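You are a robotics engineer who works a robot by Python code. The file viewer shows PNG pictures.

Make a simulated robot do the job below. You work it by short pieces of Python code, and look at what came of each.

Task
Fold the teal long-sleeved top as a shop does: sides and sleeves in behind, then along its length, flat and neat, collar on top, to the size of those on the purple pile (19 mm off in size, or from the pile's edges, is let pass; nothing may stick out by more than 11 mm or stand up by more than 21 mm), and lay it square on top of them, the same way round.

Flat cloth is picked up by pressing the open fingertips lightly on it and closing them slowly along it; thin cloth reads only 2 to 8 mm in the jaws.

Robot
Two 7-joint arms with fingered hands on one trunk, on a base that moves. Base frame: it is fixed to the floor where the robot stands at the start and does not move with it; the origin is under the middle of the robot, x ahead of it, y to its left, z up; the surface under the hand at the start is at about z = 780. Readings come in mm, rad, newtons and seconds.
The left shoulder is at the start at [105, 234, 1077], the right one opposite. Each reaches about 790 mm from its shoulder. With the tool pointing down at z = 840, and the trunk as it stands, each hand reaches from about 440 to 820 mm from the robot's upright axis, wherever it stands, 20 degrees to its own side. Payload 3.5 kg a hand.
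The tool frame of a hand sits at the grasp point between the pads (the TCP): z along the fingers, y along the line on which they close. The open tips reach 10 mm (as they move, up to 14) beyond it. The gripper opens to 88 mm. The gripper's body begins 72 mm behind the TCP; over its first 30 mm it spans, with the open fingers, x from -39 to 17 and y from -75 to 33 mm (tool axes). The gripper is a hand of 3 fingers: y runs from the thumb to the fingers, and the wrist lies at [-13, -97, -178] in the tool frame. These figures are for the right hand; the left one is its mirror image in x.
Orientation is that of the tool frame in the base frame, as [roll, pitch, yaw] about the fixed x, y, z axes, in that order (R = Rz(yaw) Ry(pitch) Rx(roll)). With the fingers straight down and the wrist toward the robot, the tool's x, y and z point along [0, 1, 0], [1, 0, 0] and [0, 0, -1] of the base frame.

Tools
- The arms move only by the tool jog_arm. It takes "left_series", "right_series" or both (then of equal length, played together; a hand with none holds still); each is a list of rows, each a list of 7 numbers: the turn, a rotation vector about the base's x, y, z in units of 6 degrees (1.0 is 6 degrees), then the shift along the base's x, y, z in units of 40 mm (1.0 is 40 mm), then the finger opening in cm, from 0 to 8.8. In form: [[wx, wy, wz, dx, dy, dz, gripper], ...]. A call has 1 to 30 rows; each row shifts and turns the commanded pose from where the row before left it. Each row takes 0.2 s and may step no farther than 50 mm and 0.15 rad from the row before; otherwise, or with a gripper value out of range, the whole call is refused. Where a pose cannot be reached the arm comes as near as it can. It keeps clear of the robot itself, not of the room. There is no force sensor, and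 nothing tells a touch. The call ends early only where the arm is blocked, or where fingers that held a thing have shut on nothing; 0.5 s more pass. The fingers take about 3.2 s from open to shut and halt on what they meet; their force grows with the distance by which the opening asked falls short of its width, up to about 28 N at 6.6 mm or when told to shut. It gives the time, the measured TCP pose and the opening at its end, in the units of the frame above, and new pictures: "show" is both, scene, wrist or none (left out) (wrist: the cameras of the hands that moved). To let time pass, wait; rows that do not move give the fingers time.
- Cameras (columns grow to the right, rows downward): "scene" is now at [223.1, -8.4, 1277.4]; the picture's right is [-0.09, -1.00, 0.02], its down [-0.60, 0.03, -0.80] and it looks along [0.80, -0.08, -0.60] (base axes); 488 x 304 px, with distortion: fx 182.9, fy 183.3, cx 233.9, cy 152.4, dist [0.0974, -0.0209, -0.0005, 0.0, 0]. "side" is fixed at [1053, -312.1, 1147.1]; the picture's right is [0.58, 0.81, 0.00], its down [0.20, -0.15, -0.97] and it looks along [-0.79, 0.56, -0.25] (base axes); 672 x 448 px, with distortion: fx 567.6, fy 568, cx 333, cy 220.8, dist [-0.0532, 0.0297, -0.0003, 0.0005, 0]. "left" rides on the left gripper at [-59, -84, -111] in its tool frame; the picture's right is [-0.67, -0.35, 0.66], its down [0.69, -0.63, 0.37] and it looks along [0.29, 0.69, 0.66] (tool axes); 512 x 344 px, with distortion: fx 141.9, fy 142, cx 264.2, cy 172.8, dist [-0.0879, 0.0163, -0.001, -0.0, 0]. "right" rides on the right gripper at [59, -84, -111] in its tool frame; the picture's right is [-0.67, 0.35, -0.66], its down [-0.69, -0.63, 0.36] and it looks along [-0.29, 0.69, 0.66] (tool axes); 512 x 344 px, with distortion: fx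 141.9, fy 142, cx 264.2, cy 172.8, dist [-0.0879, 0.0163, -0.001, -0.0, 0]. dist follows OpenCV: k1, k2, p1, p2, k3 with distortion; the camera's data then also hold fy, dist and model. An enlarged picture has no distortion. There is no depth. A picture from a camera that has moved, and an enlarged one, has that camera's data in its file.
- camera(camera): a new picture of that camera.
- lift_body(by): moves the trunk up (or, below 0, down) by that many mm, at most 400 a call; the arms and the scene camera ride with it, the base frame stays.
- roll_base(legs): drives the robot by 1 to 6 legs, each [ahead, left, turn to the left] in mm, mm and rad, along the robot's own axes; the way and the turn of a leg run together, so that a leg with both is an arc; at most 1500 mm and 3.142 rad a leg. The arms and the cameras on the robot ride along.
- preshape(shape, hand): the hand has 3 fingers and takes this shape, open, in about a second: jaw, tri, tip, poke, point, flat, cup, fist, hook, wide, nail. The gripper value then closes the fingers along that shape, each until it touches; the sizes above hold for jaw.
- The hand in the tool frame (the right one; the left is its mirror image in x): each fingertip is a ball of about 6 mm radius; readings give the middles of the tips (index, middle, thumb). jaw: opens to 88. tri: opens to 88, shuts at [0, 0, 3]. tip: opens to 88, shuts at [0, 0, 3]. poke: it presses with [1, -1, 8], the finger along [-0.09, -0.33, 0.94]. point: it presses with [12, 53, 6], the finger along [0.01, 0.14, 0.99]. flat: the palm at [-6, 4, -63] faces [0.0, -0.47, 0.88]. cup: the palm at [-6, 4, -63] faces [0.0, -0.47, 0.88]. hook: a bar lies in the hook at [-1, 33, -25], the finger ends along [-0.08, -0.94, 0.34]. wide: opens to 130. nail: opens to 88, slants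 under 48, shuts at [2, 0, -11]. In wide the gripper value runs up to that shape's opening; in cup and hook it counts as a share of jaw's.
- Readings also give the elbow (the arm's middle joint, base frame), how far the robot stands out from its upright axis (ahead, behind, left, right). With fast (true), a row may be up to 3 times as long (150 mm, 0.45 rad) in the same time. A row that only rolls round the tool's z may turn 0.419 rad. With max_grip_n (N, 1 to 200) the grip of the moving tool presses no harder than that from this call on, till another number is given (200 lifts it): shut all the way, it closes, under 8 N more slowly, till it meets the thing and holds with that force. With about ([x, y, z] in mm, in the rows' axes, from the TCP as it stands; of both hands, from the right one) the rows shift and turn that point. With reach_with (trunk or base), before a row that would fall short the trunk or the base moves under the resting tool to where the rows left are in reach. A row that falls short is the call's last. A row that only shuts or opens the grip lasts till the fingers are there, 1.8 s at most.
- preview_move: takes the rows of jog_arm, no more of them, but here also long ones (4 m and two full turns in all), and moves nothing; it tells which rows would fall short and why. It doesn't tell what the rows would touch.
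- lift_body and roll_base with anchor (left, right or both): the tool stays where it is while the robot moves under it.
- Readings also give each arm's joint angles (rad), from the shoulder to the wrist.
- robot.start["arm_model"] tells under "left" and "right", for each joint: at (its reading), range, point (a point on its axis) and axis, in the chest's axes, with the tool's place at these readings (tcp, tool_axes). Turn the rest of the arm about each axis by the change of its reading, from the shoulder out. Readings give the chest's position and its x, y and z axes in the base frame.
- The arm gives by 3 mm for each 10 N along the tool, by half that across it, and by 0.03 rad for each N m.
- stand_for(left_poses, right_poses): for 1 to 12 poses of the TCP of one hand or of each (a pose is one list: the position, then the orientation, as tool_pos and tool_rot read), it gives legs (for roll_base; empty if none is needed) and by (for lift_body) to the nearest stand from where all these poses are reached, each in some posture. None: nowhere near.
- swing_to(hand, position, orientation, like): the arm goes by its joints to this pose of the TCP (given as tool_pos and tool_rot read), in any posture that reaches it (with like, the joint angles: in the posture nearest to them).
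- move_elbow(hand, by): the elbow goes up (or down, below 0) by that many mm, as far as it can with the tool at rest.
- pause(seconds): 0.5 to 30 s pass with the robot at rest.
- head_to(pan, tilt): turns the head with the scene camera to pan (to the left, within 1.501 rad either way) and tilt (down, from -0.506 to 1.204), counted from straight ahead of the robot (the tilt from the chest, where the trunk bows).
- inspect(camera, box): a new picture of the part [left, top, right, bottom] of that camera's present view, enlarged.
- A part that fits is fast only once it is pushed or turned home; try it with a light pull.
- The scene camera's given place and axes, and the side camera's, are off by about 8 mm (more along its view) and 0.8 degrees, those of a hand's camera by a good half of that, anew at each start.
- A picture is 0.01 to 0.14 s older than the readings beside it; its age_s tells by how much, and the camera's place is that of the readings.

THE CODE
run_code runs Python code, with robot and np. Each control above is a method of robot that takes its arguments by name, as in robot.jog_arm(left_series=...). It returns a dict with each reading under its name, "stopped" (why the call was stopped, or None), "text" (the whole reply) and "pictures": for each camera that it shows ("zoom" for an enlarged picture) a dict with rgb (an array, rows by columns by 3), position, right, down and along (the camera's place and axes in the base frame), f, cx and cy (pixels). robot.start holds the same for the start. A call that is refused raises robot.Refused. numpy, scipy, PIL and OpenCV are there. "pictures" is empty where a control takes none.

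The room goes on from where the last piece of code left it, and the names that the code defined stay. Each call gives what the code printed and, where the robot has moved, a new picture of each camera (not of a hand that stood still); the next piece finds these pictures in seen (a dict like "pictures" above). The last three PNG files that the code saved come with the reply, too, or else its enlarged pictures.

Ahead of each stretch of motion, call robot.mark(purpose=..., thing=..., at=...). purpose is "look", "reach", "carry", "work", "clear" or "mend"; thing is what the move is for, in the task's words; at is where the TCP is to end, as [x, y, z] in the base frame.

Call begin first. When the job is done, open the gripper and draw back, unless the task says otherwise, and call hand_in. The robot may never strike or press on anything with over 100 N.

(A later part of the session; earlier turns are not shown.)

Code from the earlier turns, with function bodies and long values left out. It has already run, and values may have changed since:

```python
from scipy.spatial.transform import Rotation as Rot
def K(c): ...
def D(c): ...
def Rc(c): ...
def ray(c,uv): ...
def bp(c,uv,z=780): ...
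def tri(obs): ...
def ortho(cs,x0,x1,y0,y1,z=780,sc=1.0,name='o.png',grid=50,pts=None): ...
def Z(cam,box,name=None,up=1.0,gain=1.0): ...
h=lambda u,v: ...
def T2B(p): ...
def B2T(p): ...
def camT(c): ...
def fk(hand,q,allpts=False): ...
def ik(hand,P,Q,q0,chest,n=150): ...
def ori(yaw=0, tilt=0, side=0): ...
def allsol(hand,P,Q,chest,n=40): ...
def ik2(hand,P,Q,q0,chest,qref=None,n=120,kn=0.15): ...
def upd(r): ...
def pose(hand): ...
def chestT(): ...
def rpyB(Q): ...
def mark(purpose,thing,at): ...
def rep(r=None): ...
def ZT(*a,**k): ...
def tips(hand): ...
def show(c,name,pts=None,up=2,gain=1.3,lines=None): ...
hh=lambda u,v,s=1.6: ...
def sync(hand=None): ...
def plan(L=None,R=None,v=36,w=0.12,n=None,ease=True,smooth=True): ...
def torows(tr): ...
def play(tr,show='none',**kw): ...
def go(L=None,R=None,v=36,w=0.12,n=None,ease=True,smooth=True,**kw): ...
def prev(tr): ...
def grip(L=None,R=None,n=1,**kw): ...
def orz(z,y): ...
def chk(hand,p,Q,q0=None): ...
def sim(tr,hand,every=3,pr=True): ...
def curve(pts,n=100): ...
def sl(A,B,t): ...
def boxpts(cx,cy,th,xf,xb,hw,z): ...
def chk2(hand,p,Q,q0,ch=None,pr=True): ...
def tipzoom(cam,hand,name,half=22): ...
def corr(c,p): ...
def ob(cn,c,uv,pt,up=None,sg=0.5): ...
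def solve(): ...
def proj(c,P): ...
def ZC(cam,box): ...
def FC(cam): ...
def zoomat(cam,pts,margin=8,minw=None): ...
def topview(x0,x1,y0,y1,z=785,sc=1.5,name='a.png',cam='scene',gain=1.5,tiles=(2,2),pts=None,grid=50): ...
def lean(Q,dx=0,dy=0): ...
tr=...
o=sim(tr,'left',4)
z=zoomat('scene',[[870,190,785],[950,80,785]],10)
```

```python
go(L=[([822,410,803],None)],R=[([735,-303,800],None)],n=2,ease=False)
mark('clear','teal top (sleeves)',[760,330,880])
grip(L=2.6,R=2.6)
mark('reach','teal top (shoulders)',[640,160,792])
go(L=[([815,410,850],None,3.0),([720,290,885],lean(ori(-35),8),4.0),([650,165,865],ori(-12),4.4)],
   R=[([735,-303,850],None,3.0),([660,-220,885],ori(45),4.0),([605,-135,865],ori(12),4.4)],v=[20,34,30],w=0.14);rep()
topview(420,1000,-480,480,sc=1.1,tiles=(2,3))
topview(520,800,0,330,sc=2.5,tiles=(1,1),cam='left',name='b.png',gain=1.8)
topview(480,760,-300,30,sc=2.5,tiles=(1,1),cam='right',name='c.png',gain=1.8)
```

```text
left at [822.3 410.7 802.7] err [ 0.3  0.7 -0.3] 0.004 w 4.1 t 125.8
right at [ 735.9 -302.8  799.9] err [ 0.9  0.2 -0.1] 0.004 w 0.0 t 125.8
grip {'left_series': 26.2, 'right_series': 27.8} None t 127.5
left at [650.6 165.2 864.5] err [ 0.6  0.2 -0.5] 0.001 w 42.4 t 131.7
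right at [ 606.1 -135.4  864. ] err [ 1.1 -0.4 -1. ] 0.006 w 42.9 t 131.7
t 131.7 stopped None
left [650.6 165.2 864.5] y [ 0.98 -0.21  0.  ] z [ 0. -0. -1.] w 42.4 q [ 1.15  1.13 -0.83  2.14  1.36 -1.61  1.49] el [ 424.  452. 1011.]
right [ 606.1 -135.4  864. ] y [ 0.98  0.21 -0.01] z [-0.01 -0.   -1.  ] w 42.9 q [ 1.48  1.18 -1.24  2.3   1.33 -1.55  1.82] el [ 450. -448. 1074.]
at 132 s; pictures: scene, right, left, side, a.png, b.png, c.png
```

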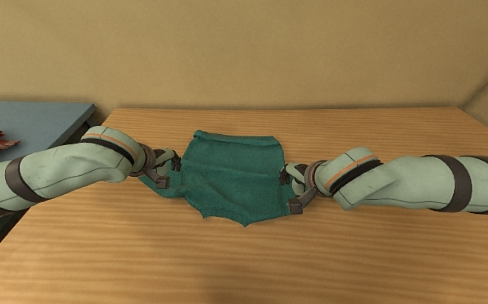

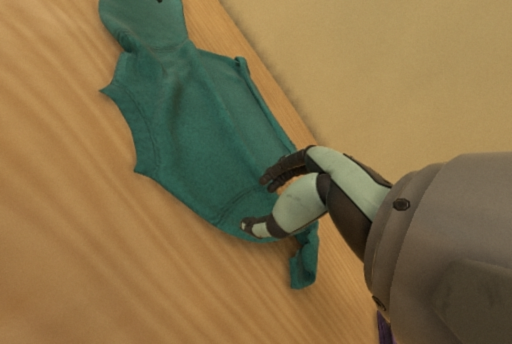

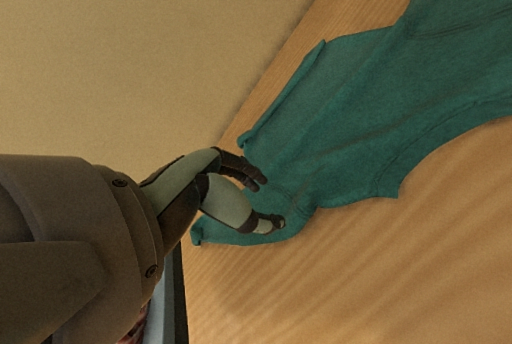

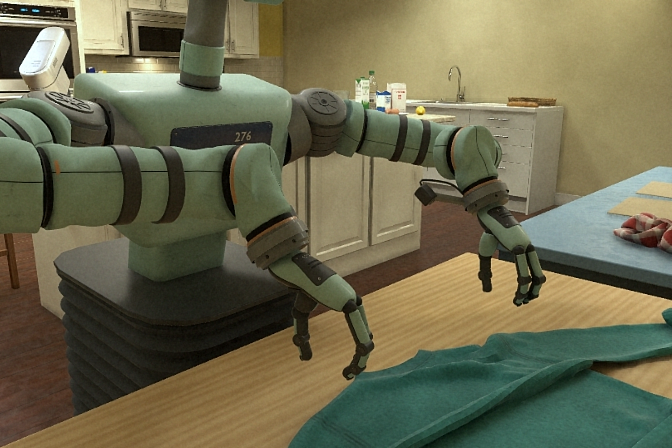

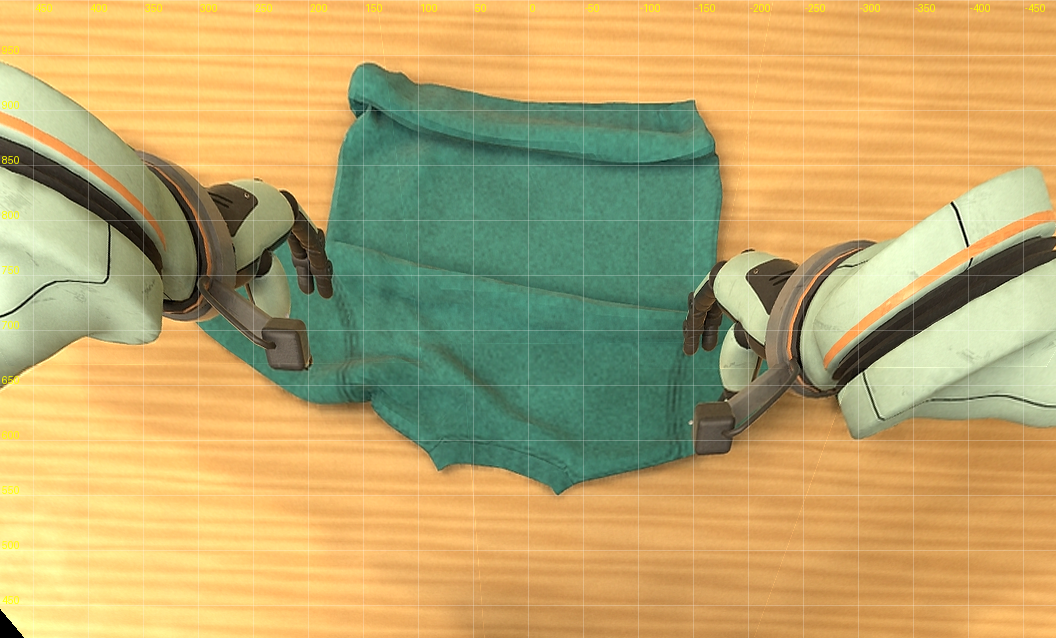

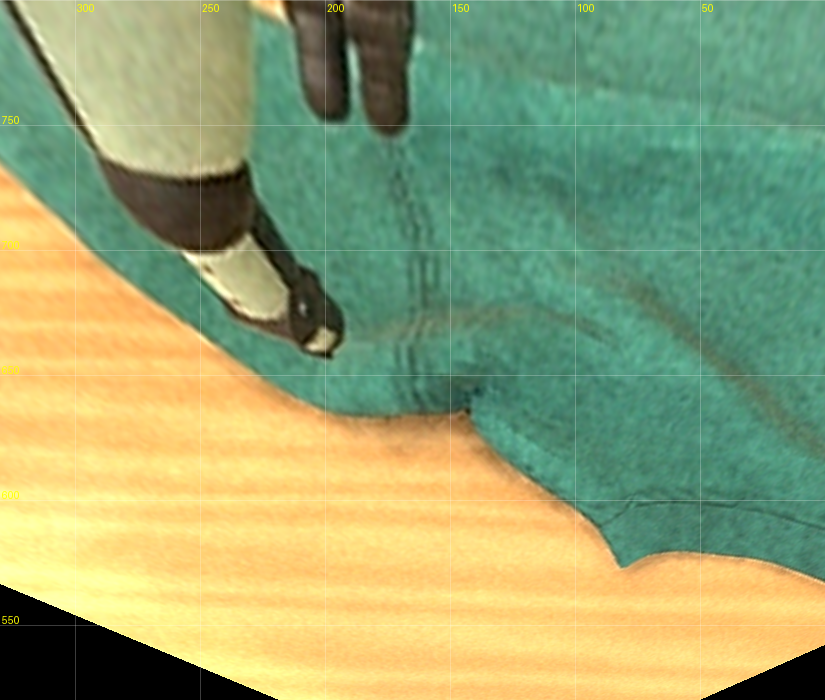

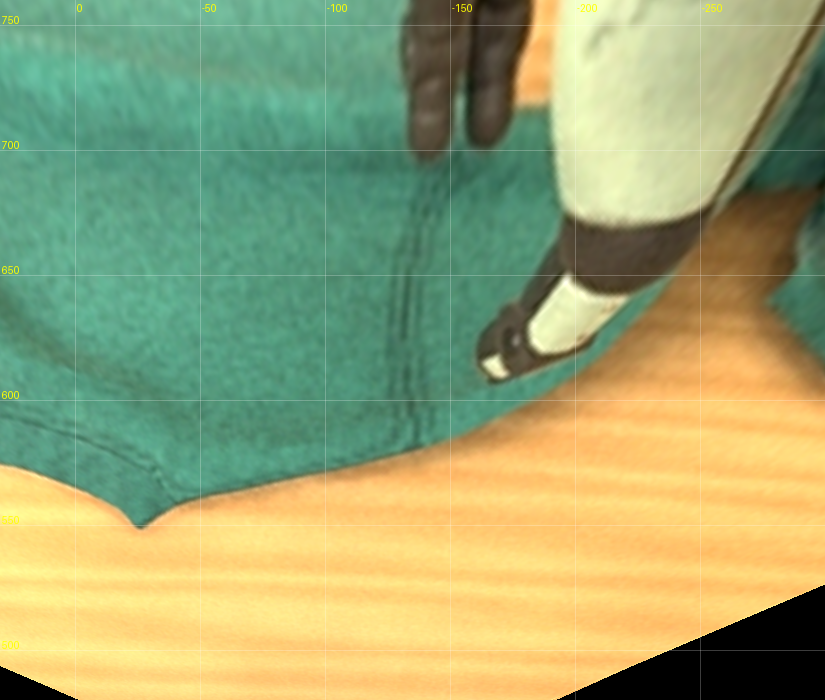

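```python
def pinch(L=None,R=None,zs=789.5,g0=None):
    # close slowly along the cloth
    a={}
    for k in range(3):
        r=grip(L=0 if L else None,R=0 if R else None)
        if max([r[hd+'_width'] for hd,u in (('left',L),('right',R)) if u])<9: break
go(L=[([653,166,825],ori(-12),3.6),([653,166,789.5],None,3.6)],R=[([601,-131,825],ori(12),3.6),([601,-131,789.5],None,3.6)],v=[18,11])
pinch(L=1,R=1)
zl=zoomat('left',tips('left'),55);show(zl,'a.png',None,gain=1.9)
zr=zoomat('right',tips('right'),55);show(zr,'b.png',None,gain=1.9)
tr=plan(L=[([655,166,830],None),([700,160,1000],lean(ori(-12),15)),([800,158,1150],lean(ori(-12),35)),([890,158,1235],lean(ori(-12),50))],
        R=[([612,-134,830],None),([690,-152,1000],lean(ori(12),15)),([800,-157,1150],lean(ori(12),35)),([890,-157,1235],lean(ori(12),50))],v=[14,26,26,22])
sim(tr,'left',5);sim(tr,'right',5);prev(tr)
```

```text
left at [653.  166.1 790.6] err [-0.   0.1  1.1] 0.004 w 36.2 t 133.5
right at [ 601.4 -130.8  790.6] err [0.4 0.2 1.1] 0.005 w 35.6 t 133.5
grip {'left_series': 0.0, 'right_series': 0.0} None t 136.3
5 [658. 166. 851.] ep0 m0.40 [ 1.1   1.1  -0.83  2.11  1.25 -1.55  1.46] [420. 449. 996.]
10 [690. 161. 972.] ep0 m0.41 [ 1.31  1.14 -0.74  2.1   1.38 -1.66  1.46] [ 440.  442. 1047.]
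15 [ 747.  159. 1083.] ep0 m0.60 [ 1.48  1.08 -0.67  1.92  1.31 -1.63  1.31] [ 463.  418. 1078.]
20 [ 823.  158. 1175.] ep0 m0.92 [ 1.62  0.95 -0.64  1.6   1.07 -1.4   1.04] [ 489.  378. 1098.]
25 [ 890.  158. 1235.] ep0 m1.22 [ 1.74  0.82 -0.66  1.25  0.85 -1.07  0.81] [ 507.  337. 1118.]
5 [ 619. -136.  851.] ep0 m0.26 [ 1.44  1.15 -1.26  2.25  1.21 -1.51  1.8 ] [ 451. -445. 1061.]
10 [ 675. -150.  972.] ep0 m0.35 [ 1.63  1.24 -1.13  2.16  1.36 -1.5   1.64] [ 443. -450. 1114.]
15 [ 745. -156. 1083.] ep0 m0.58 [ 1.75  1.2  -1.04  1.93  1.31 -1.44  1.43] [ 452. -434. 1139.]
20 [ 824. -157. 1175.] ep0 m0.91 [ 1.83  1.06 -0.99  1.6   1.11 -1.25  1.19] [ 475. -400. 1150.]
25 [ 890. -157. 1235.] ep0 m1.08 [ 1.89  0.92 -0.98  1.26  0.9  -0.97  0.99] [ 496. -358. 1157.]
25 rows: every row is in reach
left fingertips at the last pose, as now bent (base frame): [[846.0, 329.0, 1235.0], [845.0, 343.0, 1236.0], [839.0, 334.0, 1227.0]]
right fingertips at the last pose, as now bent (base frame): [[907.0, 33.0, 1234.0], [910.0, 22.0, 1237.0], [903.0, 25.0, 1227.0]]
at 136 s; pictures: scene, right, left, side, a.png, b.png
```

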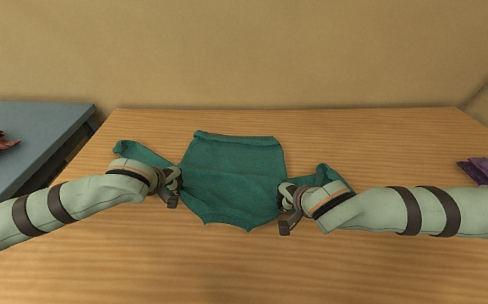

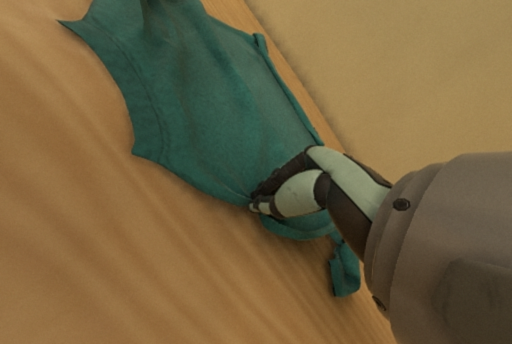

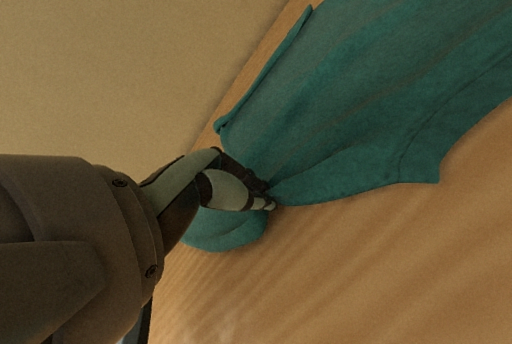

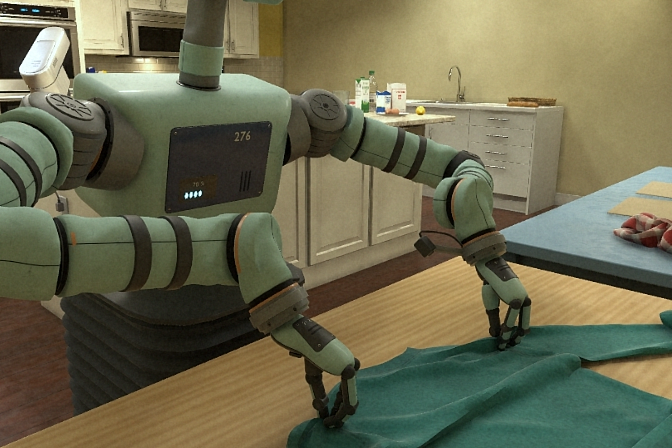

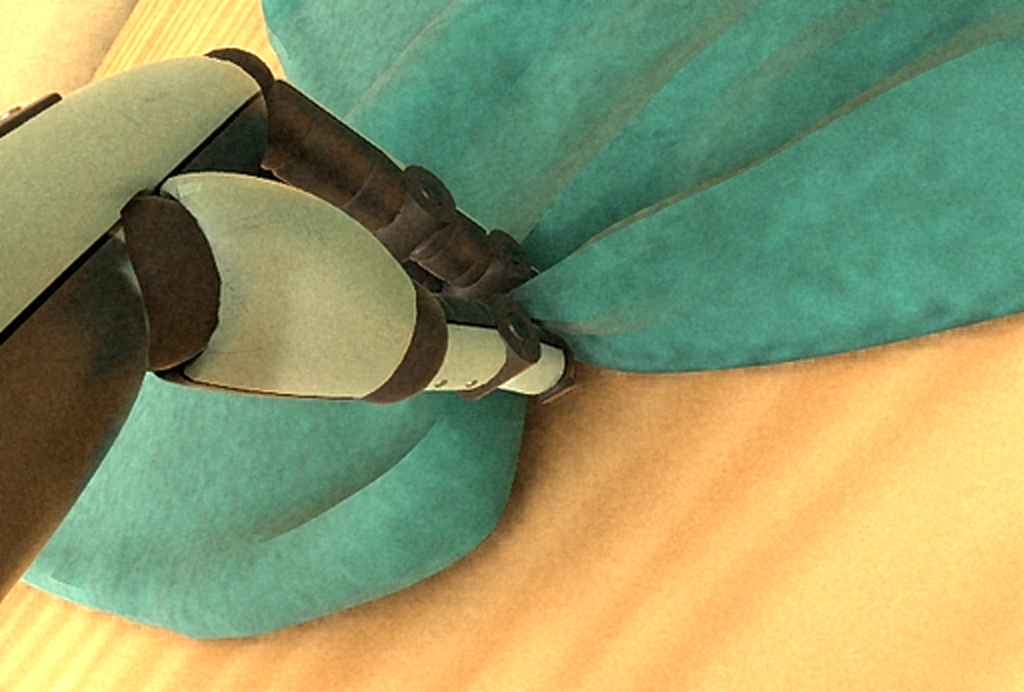

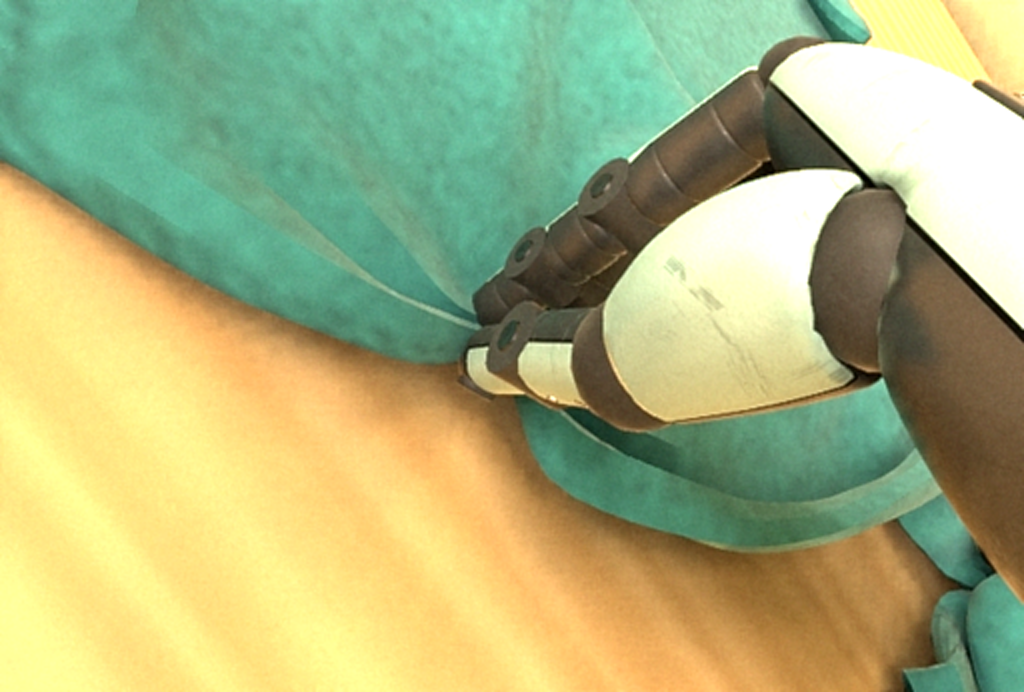

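```python
mark('work','teal top',[890,158,1235])
go(L=[([655,166,830],None),([700,160,1000],lean(ori(-12),12))],R=[([612,-134,830],None),([690,-152,1000],lean(ori(12),12))],v=[12,22])
zl=zoomat('left',tips('left'),55);show(zl,'a.png',None,gain=1.9)
zr=zoomat('right',tips('right'),55);show(zr,'b.png',None,gain=1.9)
```

```text
left at [700.8 160.  999.8] err [ 0.8 -0.  -0.2] 0.004 w 0.0 t 139.5
right at [ 691.  -151.7  998.9] err [ 1.   0.3 -1.1] 0.006 w 0.0 t 139.5
at 140 s; pictures: scene, right, left, side, a.png, b.png
```

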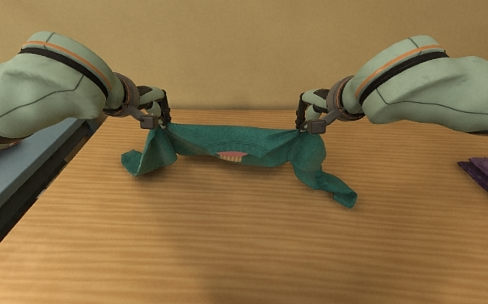

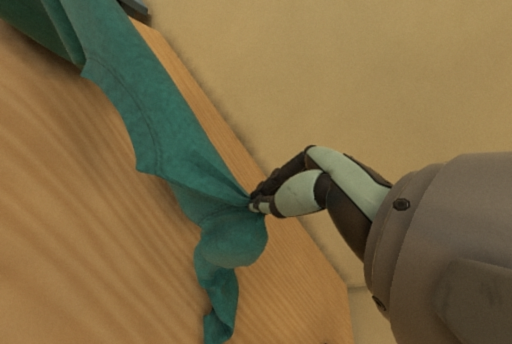

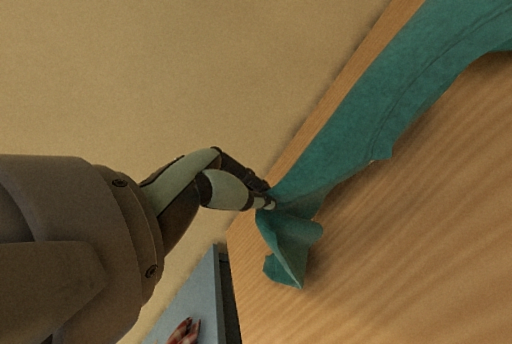

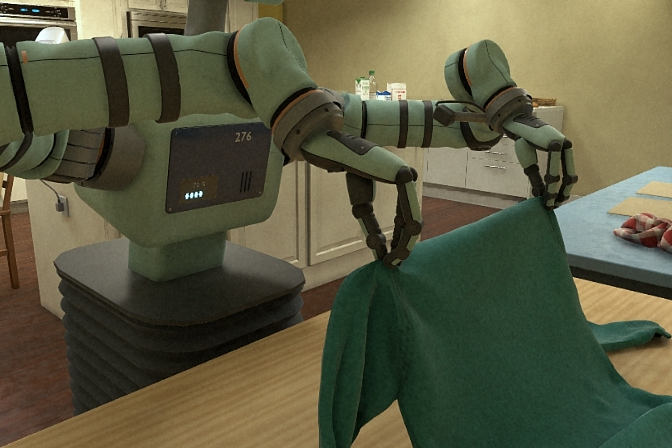

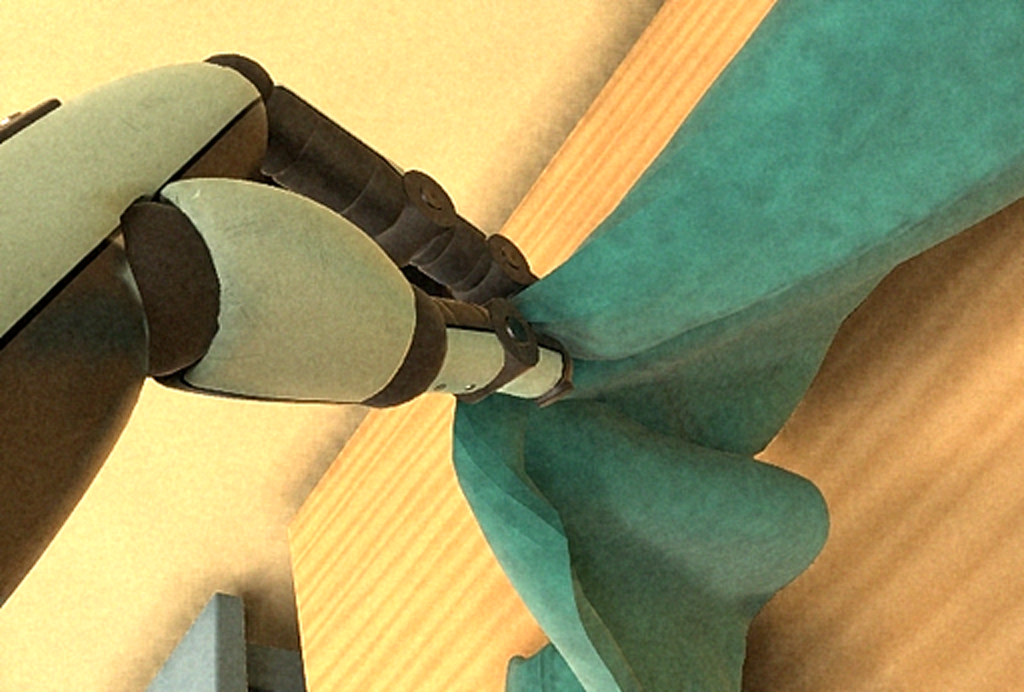

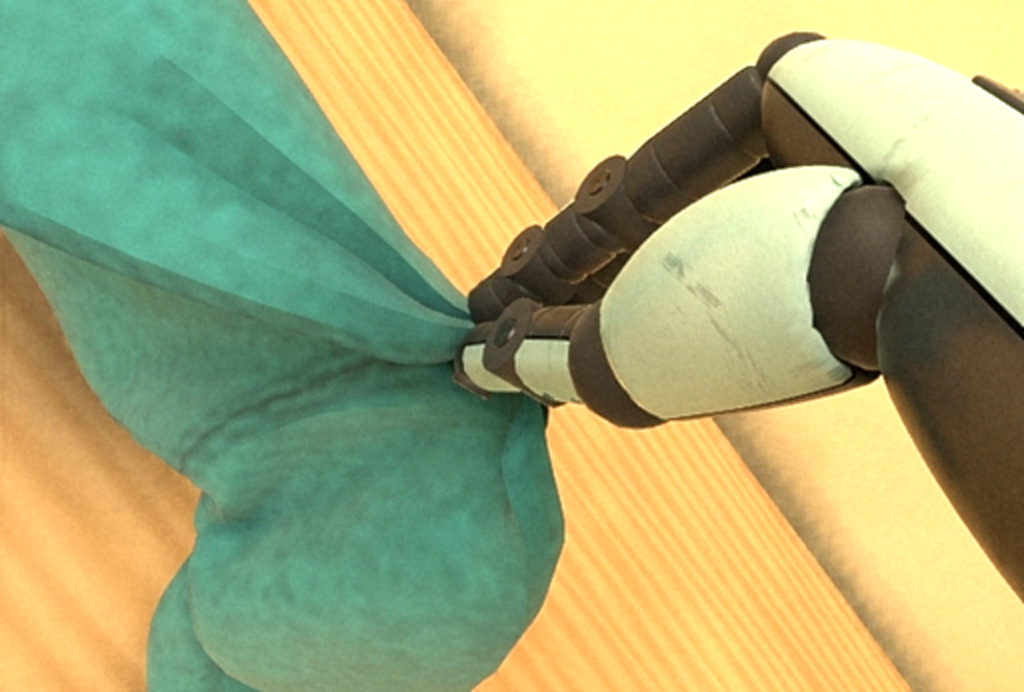

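```python
go(L=[([800,158,1140],lean(ori(-12),33)),([890,157,1235],lean(ori(-12),48))],R=[([800,-155,1140],lean(ori(12),33)),([890,-155,1235],lean(ori(12),48))],v=20);rep()
z=ZC('scene',[130,20,340,160]);show(z,'a.png',None,gain=1.8)
z=ZC('left',[190,130,512,344]);show(z,'b.png',None,gain=1.8)
z=ZC('right',[0,130,330,344]);show(z,'c.png',None,gain=1.8)
```

```text
left at [ 891.   156.7 1234. ] err [ 1.  -0.3 -1. ] 0.005 w 0.0 t 144.5
right at [ 892.  -154.5 1233.3] err [ 2.   0.5 -1.7] 0.004 w 0.0 t 144.5
t 144.5 stopped None
left [ 891.   156.7 1234. ] y [ 0.65 -0.21  0.73] z [ 0.74  0.   -0.67] w 0.0 q [ 1.76  0.83 -0.66  1.26  0.9  -1.12  0.81] el [ 506.  337. 1124.]
right [ 892.  -154.5 1233.3] y [0.66 0.21 0.73] z [ 0.74  0.   -0.67] w 0.0 q [ 1.91  0.92 -0.99  1.25  0.96 -1.    0.98] el [ 495. -357. 1164.]
at 146 s; pictures: scene, right, left, side, a.png, b.png, c.png
```

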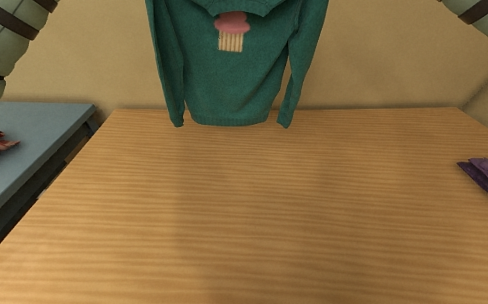

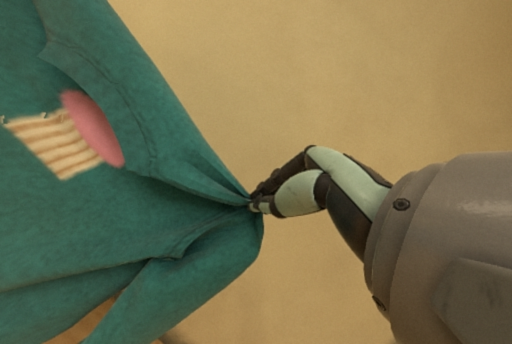

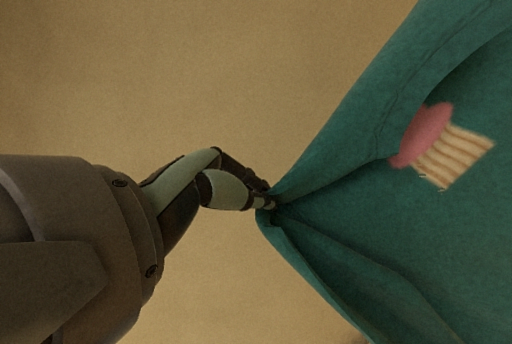

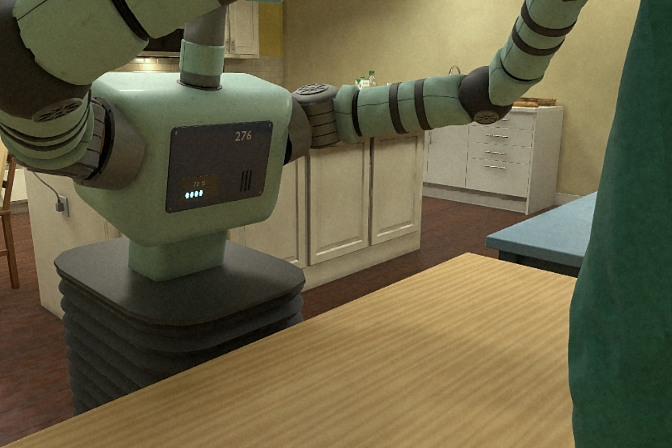

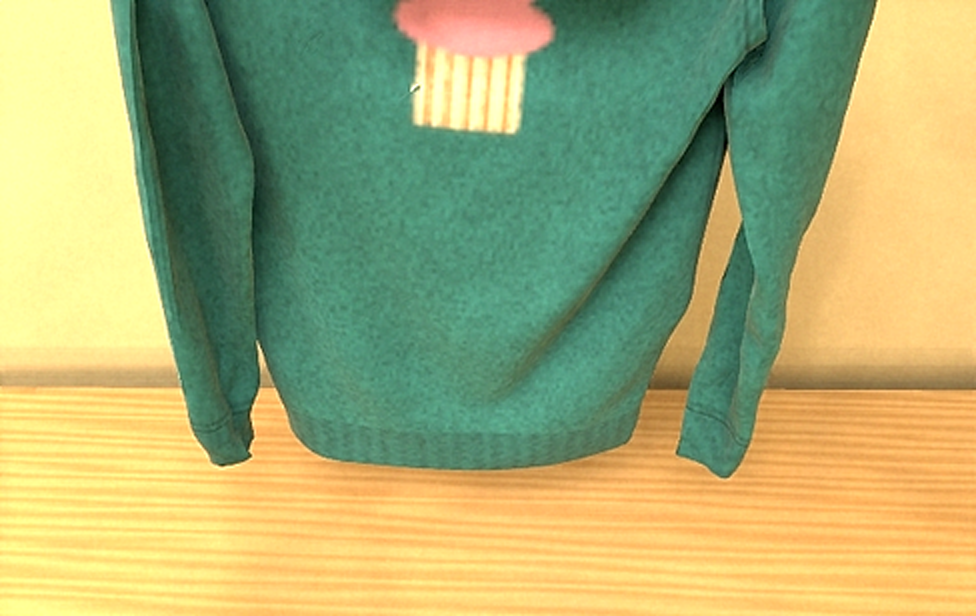

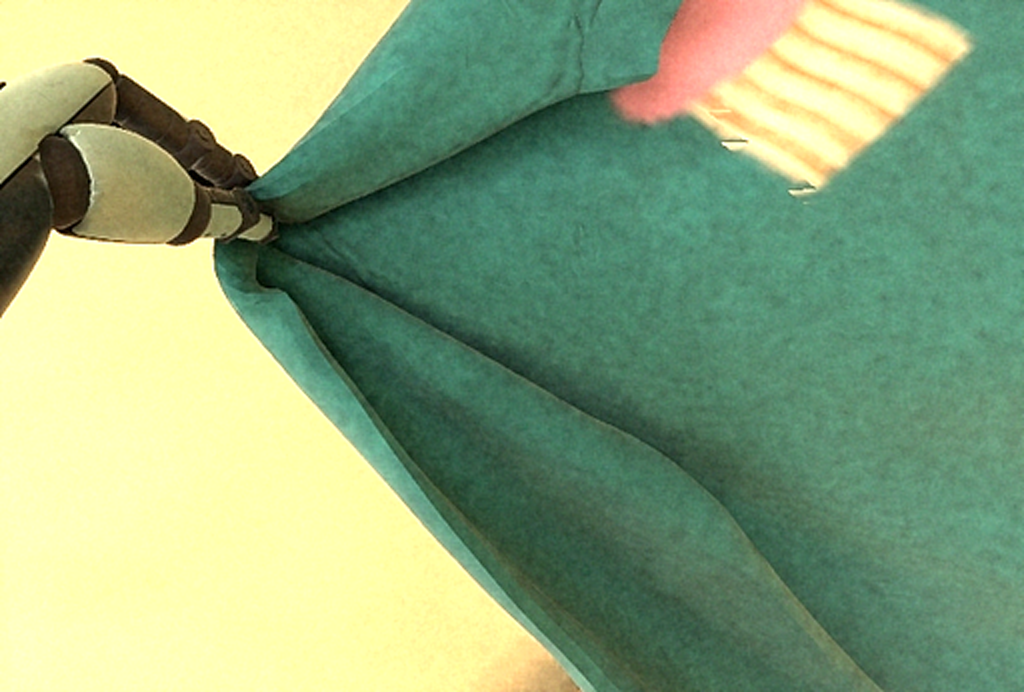

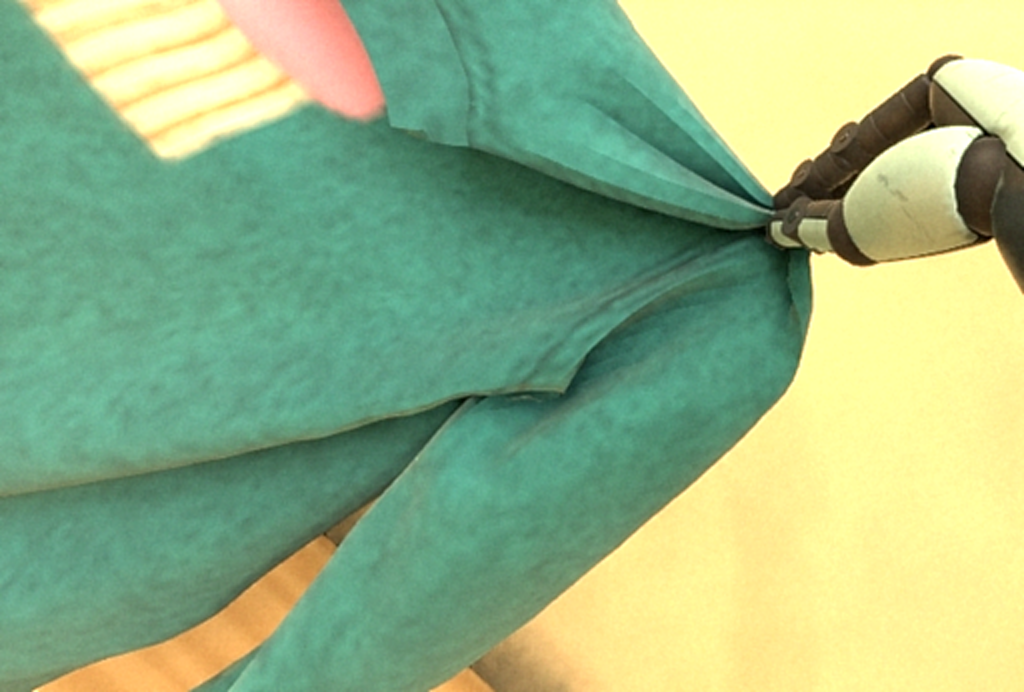

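```python
for uv in ((480,468),(232,463),(705,465),(635,435),(300,440)):
    d=ray(z if False else ZC('scene',[130,20,340,160]),h(*uv))[0];c0=FC('scene')['position'];print(uv,(c0+d*(890-c0[0])/d[0]).round())
def LR(p,yaw,ln,g=None,yc=0): return ([p[0],yc+p[1],p[2]],lean(ori(-yaw),ln),g),([p[0],yc-p[1],p[2]],lean(ori(yaw),ln),g)
wp=[LR([940,156,1205],12,54),LR([925,156,1165],12,50),LR([850,156,1090],12,40),LR([720,156,980],15,20),LR([600,156,900],20,0),LR([522,156,865],25,-15)]
tr=plan(L=[a for a,b in wp],R=[b for a,b in wp],v=[14,14,20,22,22,18])
sim(tr,'left',5);sim(tr,'right',5);prev(tr)
```

```text
(480, 468) [890.   5. 841.]
(232, 463) [890. 202. 845.]
(705, 465) [ 890. -174.  845.]
(635, 435) [ 890. -115.  874.]
(300, 440) [890. 144. 868.]
5 [ 940.  156. 1206.] ep0 m1.02 [ 1.72  0.73 -0.7   1.05  0.66 -0.8   0.75] [ 519.  313. 1104.]
10 [ 906.  156. 1141.] ep0 m1.20 [ 1.57  0.8  -0.68  1.31  0.73 -1.    0.88] [ 509.  345. 1069.]
15 [ 829.  156. 1071.] ep0 m0.82 [ 1.4   0.92 -0.64  1.7   0.9  -1.31  1.09] [ 483.  390. 1038.]
20 [ 747.  156. 1001.] ep0 m0.53 [ 1.27  1.03 -0.65  1.98  1.13 -1.53  1.26] [ 455.  423. 1024.]
25 [659. 156. 936.] ep0 m0.31 [ 1.17  1.13 -0.67  2.2   1.37 -1.64  1.4 ] [ 428.  451. 1020.]
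30 [572. 156. 886.] ep0 m0.16 [ 1.08  1.21 -0.71  2.35  1.59 -1.67  1.45] [ 405.  469. 1020.]
34 [522. 156. 865.] ep0 m0.10 [ 1.04  1.25 -0.72  2.41  1.73 -1.66  1.44] [ 394.  477. 1019.]
5 [ 940. -156. 1206.] ep0 m1.02 [ 1.85  0.81 -1.01  1.05  0.69 -0.74  0.98] [ 514. -332. 1137.]
10 [ 906. -156. 1141.] ep0 m1.19 [ 1.73  0.9  -1.    1.32  0.75 -0.92  1.1 ] [ 504. -366. 1112.]
15 [ 829. -156. 1071.] ep0 m0.81 [ 1.61  1.05 -0.99  1.7   0.91 -1.19  1.29] [ 480. -412. 1095.]
20 [ 747. -156. 1001.] ep0 m0.52 [ 1.53  1.16 -1.01  1.99  1.12 -1.36  1.42] [ 456. -443. 1089.]
25 [ 659. -156.  936.] ep0 m0.30 [ 1.46  1.26 -1.05  2.21  1.32 -1.43  1.51] [ 434. -465. 1087.]
30 [ 572. -156.  886.] ep0 m0.15 [ 1.41  1.32 -1.09  2.36  1.51 -1.43  1.52] [ 419. -478. 1083.]
34 [ 522. -156.  865.] ep0 m0.09 [ 1.37  1.34 -1.11  2.42  1.65 -1.41  1.47] [ 411. -484. 1080.]
34 rows: every row is in reach
left fingertips at the last pose, as now bent (base frame): [[481.0, 251.0, 860.0], [483.0, 266.0, 859.0], [473.0, 259.0, 862.0]]
right fingertips at the last pose, as now bent (base frame): [[542.0, -42.0, 861.0], [549.0, -50.0, 861.0], [537.0, -51.0, 862.0]]
at 148 s; pictures: scene, side, 260_zoom.png, 262_zoom.png, 264_zoom.png
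```

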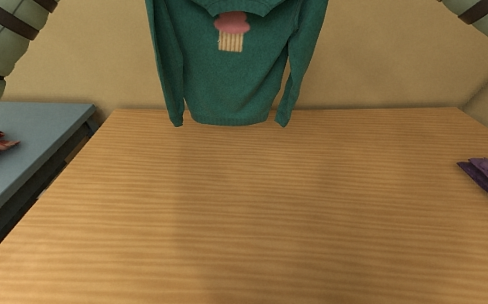

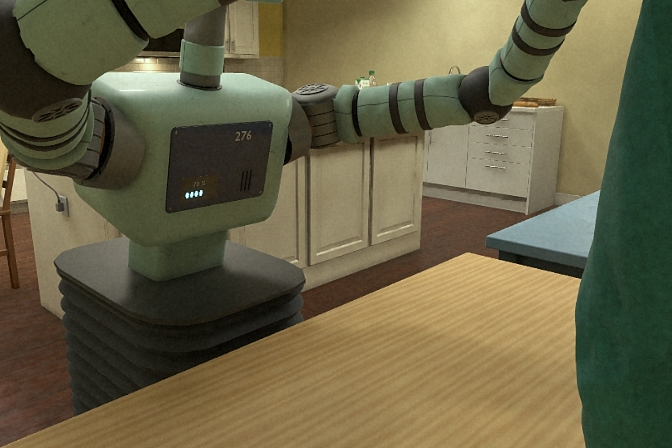

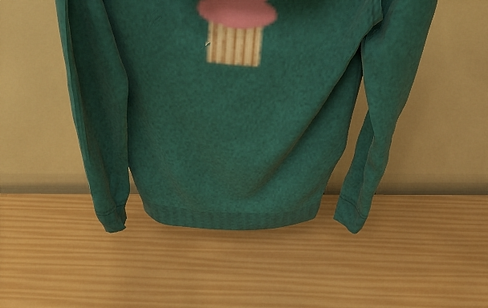

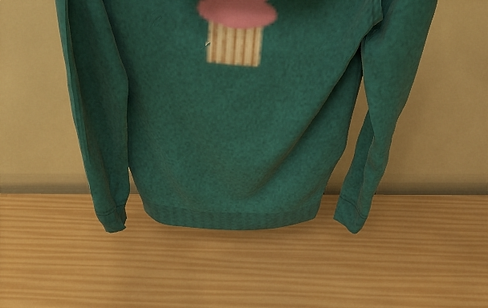

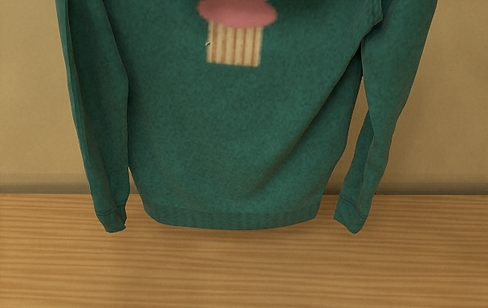

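```python
tr=plan(L=[a for a,b in wp],R=[b for a,b in wp],v=[16,14,20,24,24,20],n=30)
mark('work','teal top',[522,156,800])
play(tr);rep()
topview(400,1000,-350,350,sc=1.4,tiles=(2,2))
z=ZC('side',[200,270,560,448]);show(z,'b.png',None,up=1.6,gain=2.0)
```

```text
left at [522.  155.6 864.9] err [-0.  -0.4 -0.1] 0.001 w 0.0 t 154.6
right at [ 523.7 -155.9  863.7] err [ 1.7  0.1 -1.3] 0.007 w 0.0 t 154.6
t 154.6 stopped None
left [522.  155.6 864.9] y [ 0.88 -0.42 -0.23] z [-0.26 -0.   -0.97] w 0.0 q [ 1.09  1.27 -0.76  2.42  1.73 -1.62  1.45] el [ 395.  478. 1029.]
right [ 523.7 -155.9  863.7] y [ 0.88  0.42 -0.23] z [-0.26  0.   -0.97] w 0.0 q [ 1.4   1.36 -1.14  2.43  1.64 -1.39  1.47] el [ 409. -484. 1086.]
at 156 s; pictures: scene, right, left, side, a.png, b.png
```

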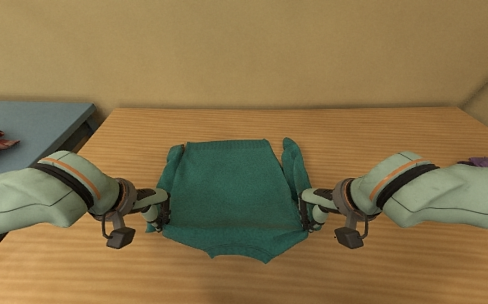

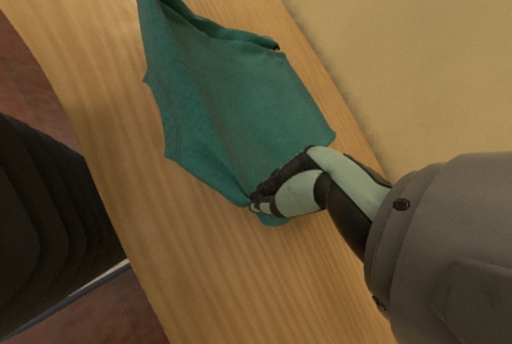

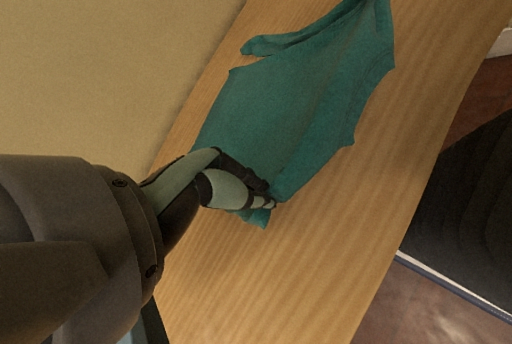

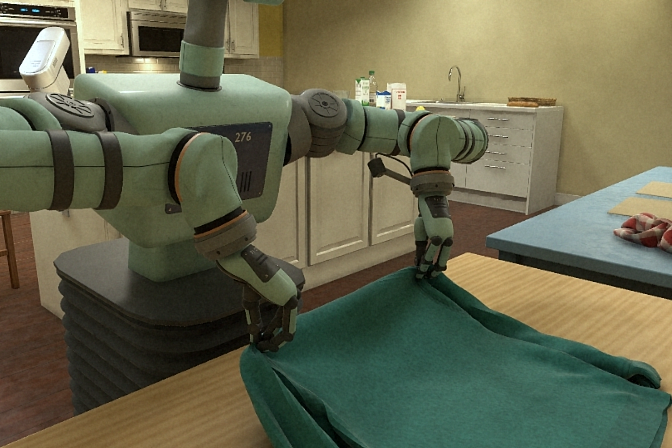

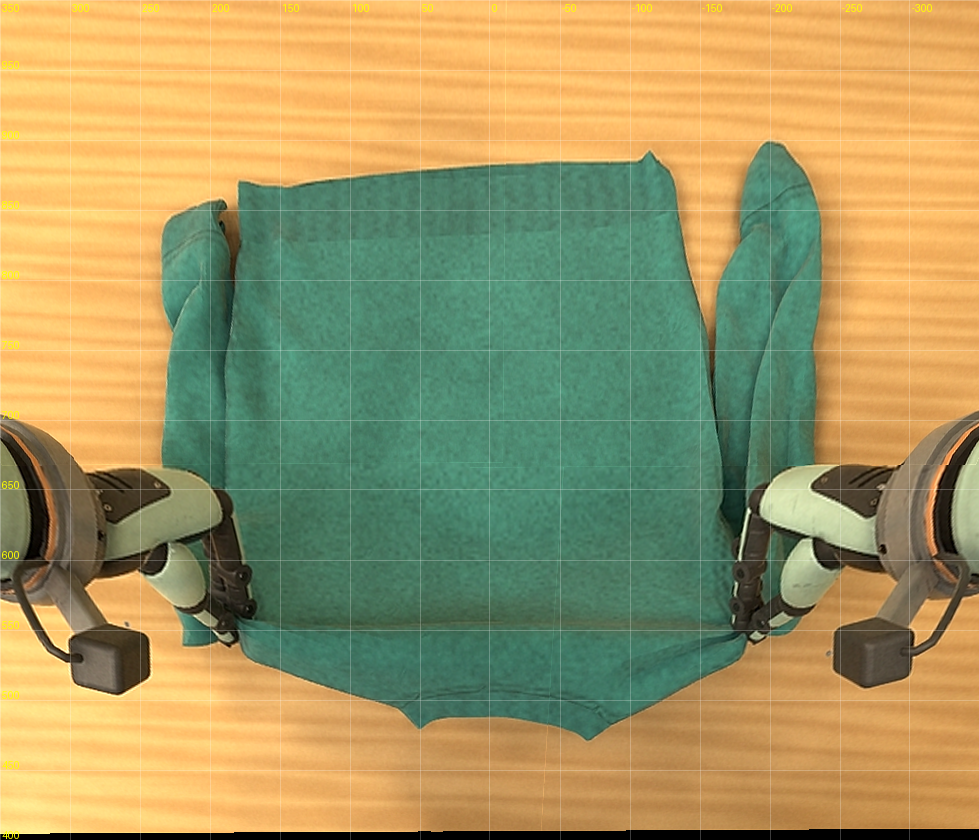

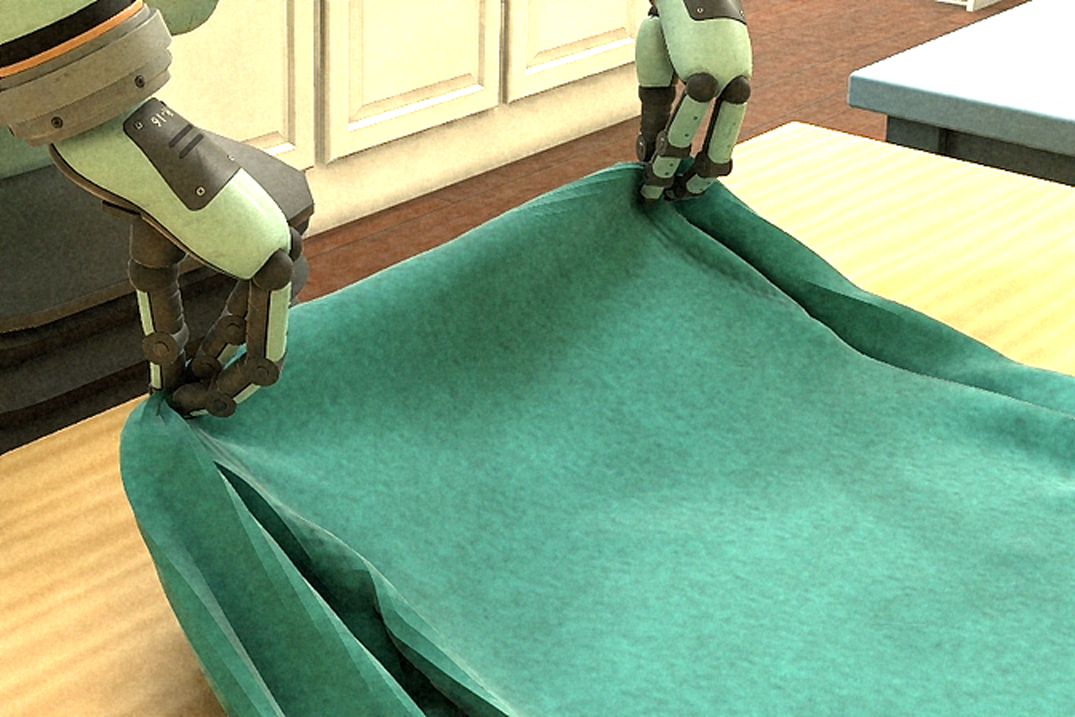

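```python
go(L=[([524,163,825],None),([519,168,803],None),([506,171,796],None)],R=[([530,-150,825],None),([528,-146,803],None),([517,-143,796],None)],v=9)
mark('clear','teal top',[600,300,930])
grip(L=2.4,R=2.4)
go(L=[([508,178,835],None,3.0),([600,300,930],ori(-30),4.0)],R=[([519,-150,835],None,3.0),([600,-300,930],ori(30),4.0)],v=[16,34]);rep()
topview(400,1000,-350,350,sc=1.5,tiles=(2,2))
z=ZC('side',[200,270,672,448]);show(z,'b.png',None,up=1.6,gain=2.0)
```

```text
left at [505.9 171.2 796.4] err [-0.1  0.2  0.4] 0.001 w 0.0 t 158.6
right at [ 518.4 -143.2  795.4] err [ 1.4 -0.2 -0.6] 0.003 w 0.0 t 158.6
grip {'left_series': 24.3, 'right_series': 22.7} None t 160.6
left at [601.  299.9 930.3] err [ 1.  -0.1  0.3] 0.004 w 38.9 t 163.1
right at [ 601.1 -300.9  929. ] err [ 1.1 -0.9 -1. ] 0.005 w 39.2 t 163.1
t 163.1 stopped None
left [601.  299.9 930.3] y [ 0.86 -0.5  -0.  ] z [ 0.  0. -1.] w 38.9 q [ 0.66  1.72 -0.31  2.14  1.89 -1.08  0.53] el [ 286.  524. 1109.]
right [ 601.1 -300.9  929. ] y [ 0.87  0.5  -0.  ] z [-0. -0. -1.] w 39.2 q [ 1.24  1.82 -0.98  2.2   1.85 -0.92  0.54] el [ 290. -527. 1147.]
at 163 s; pictures: scene, right, left, side, a.png, b.png
```

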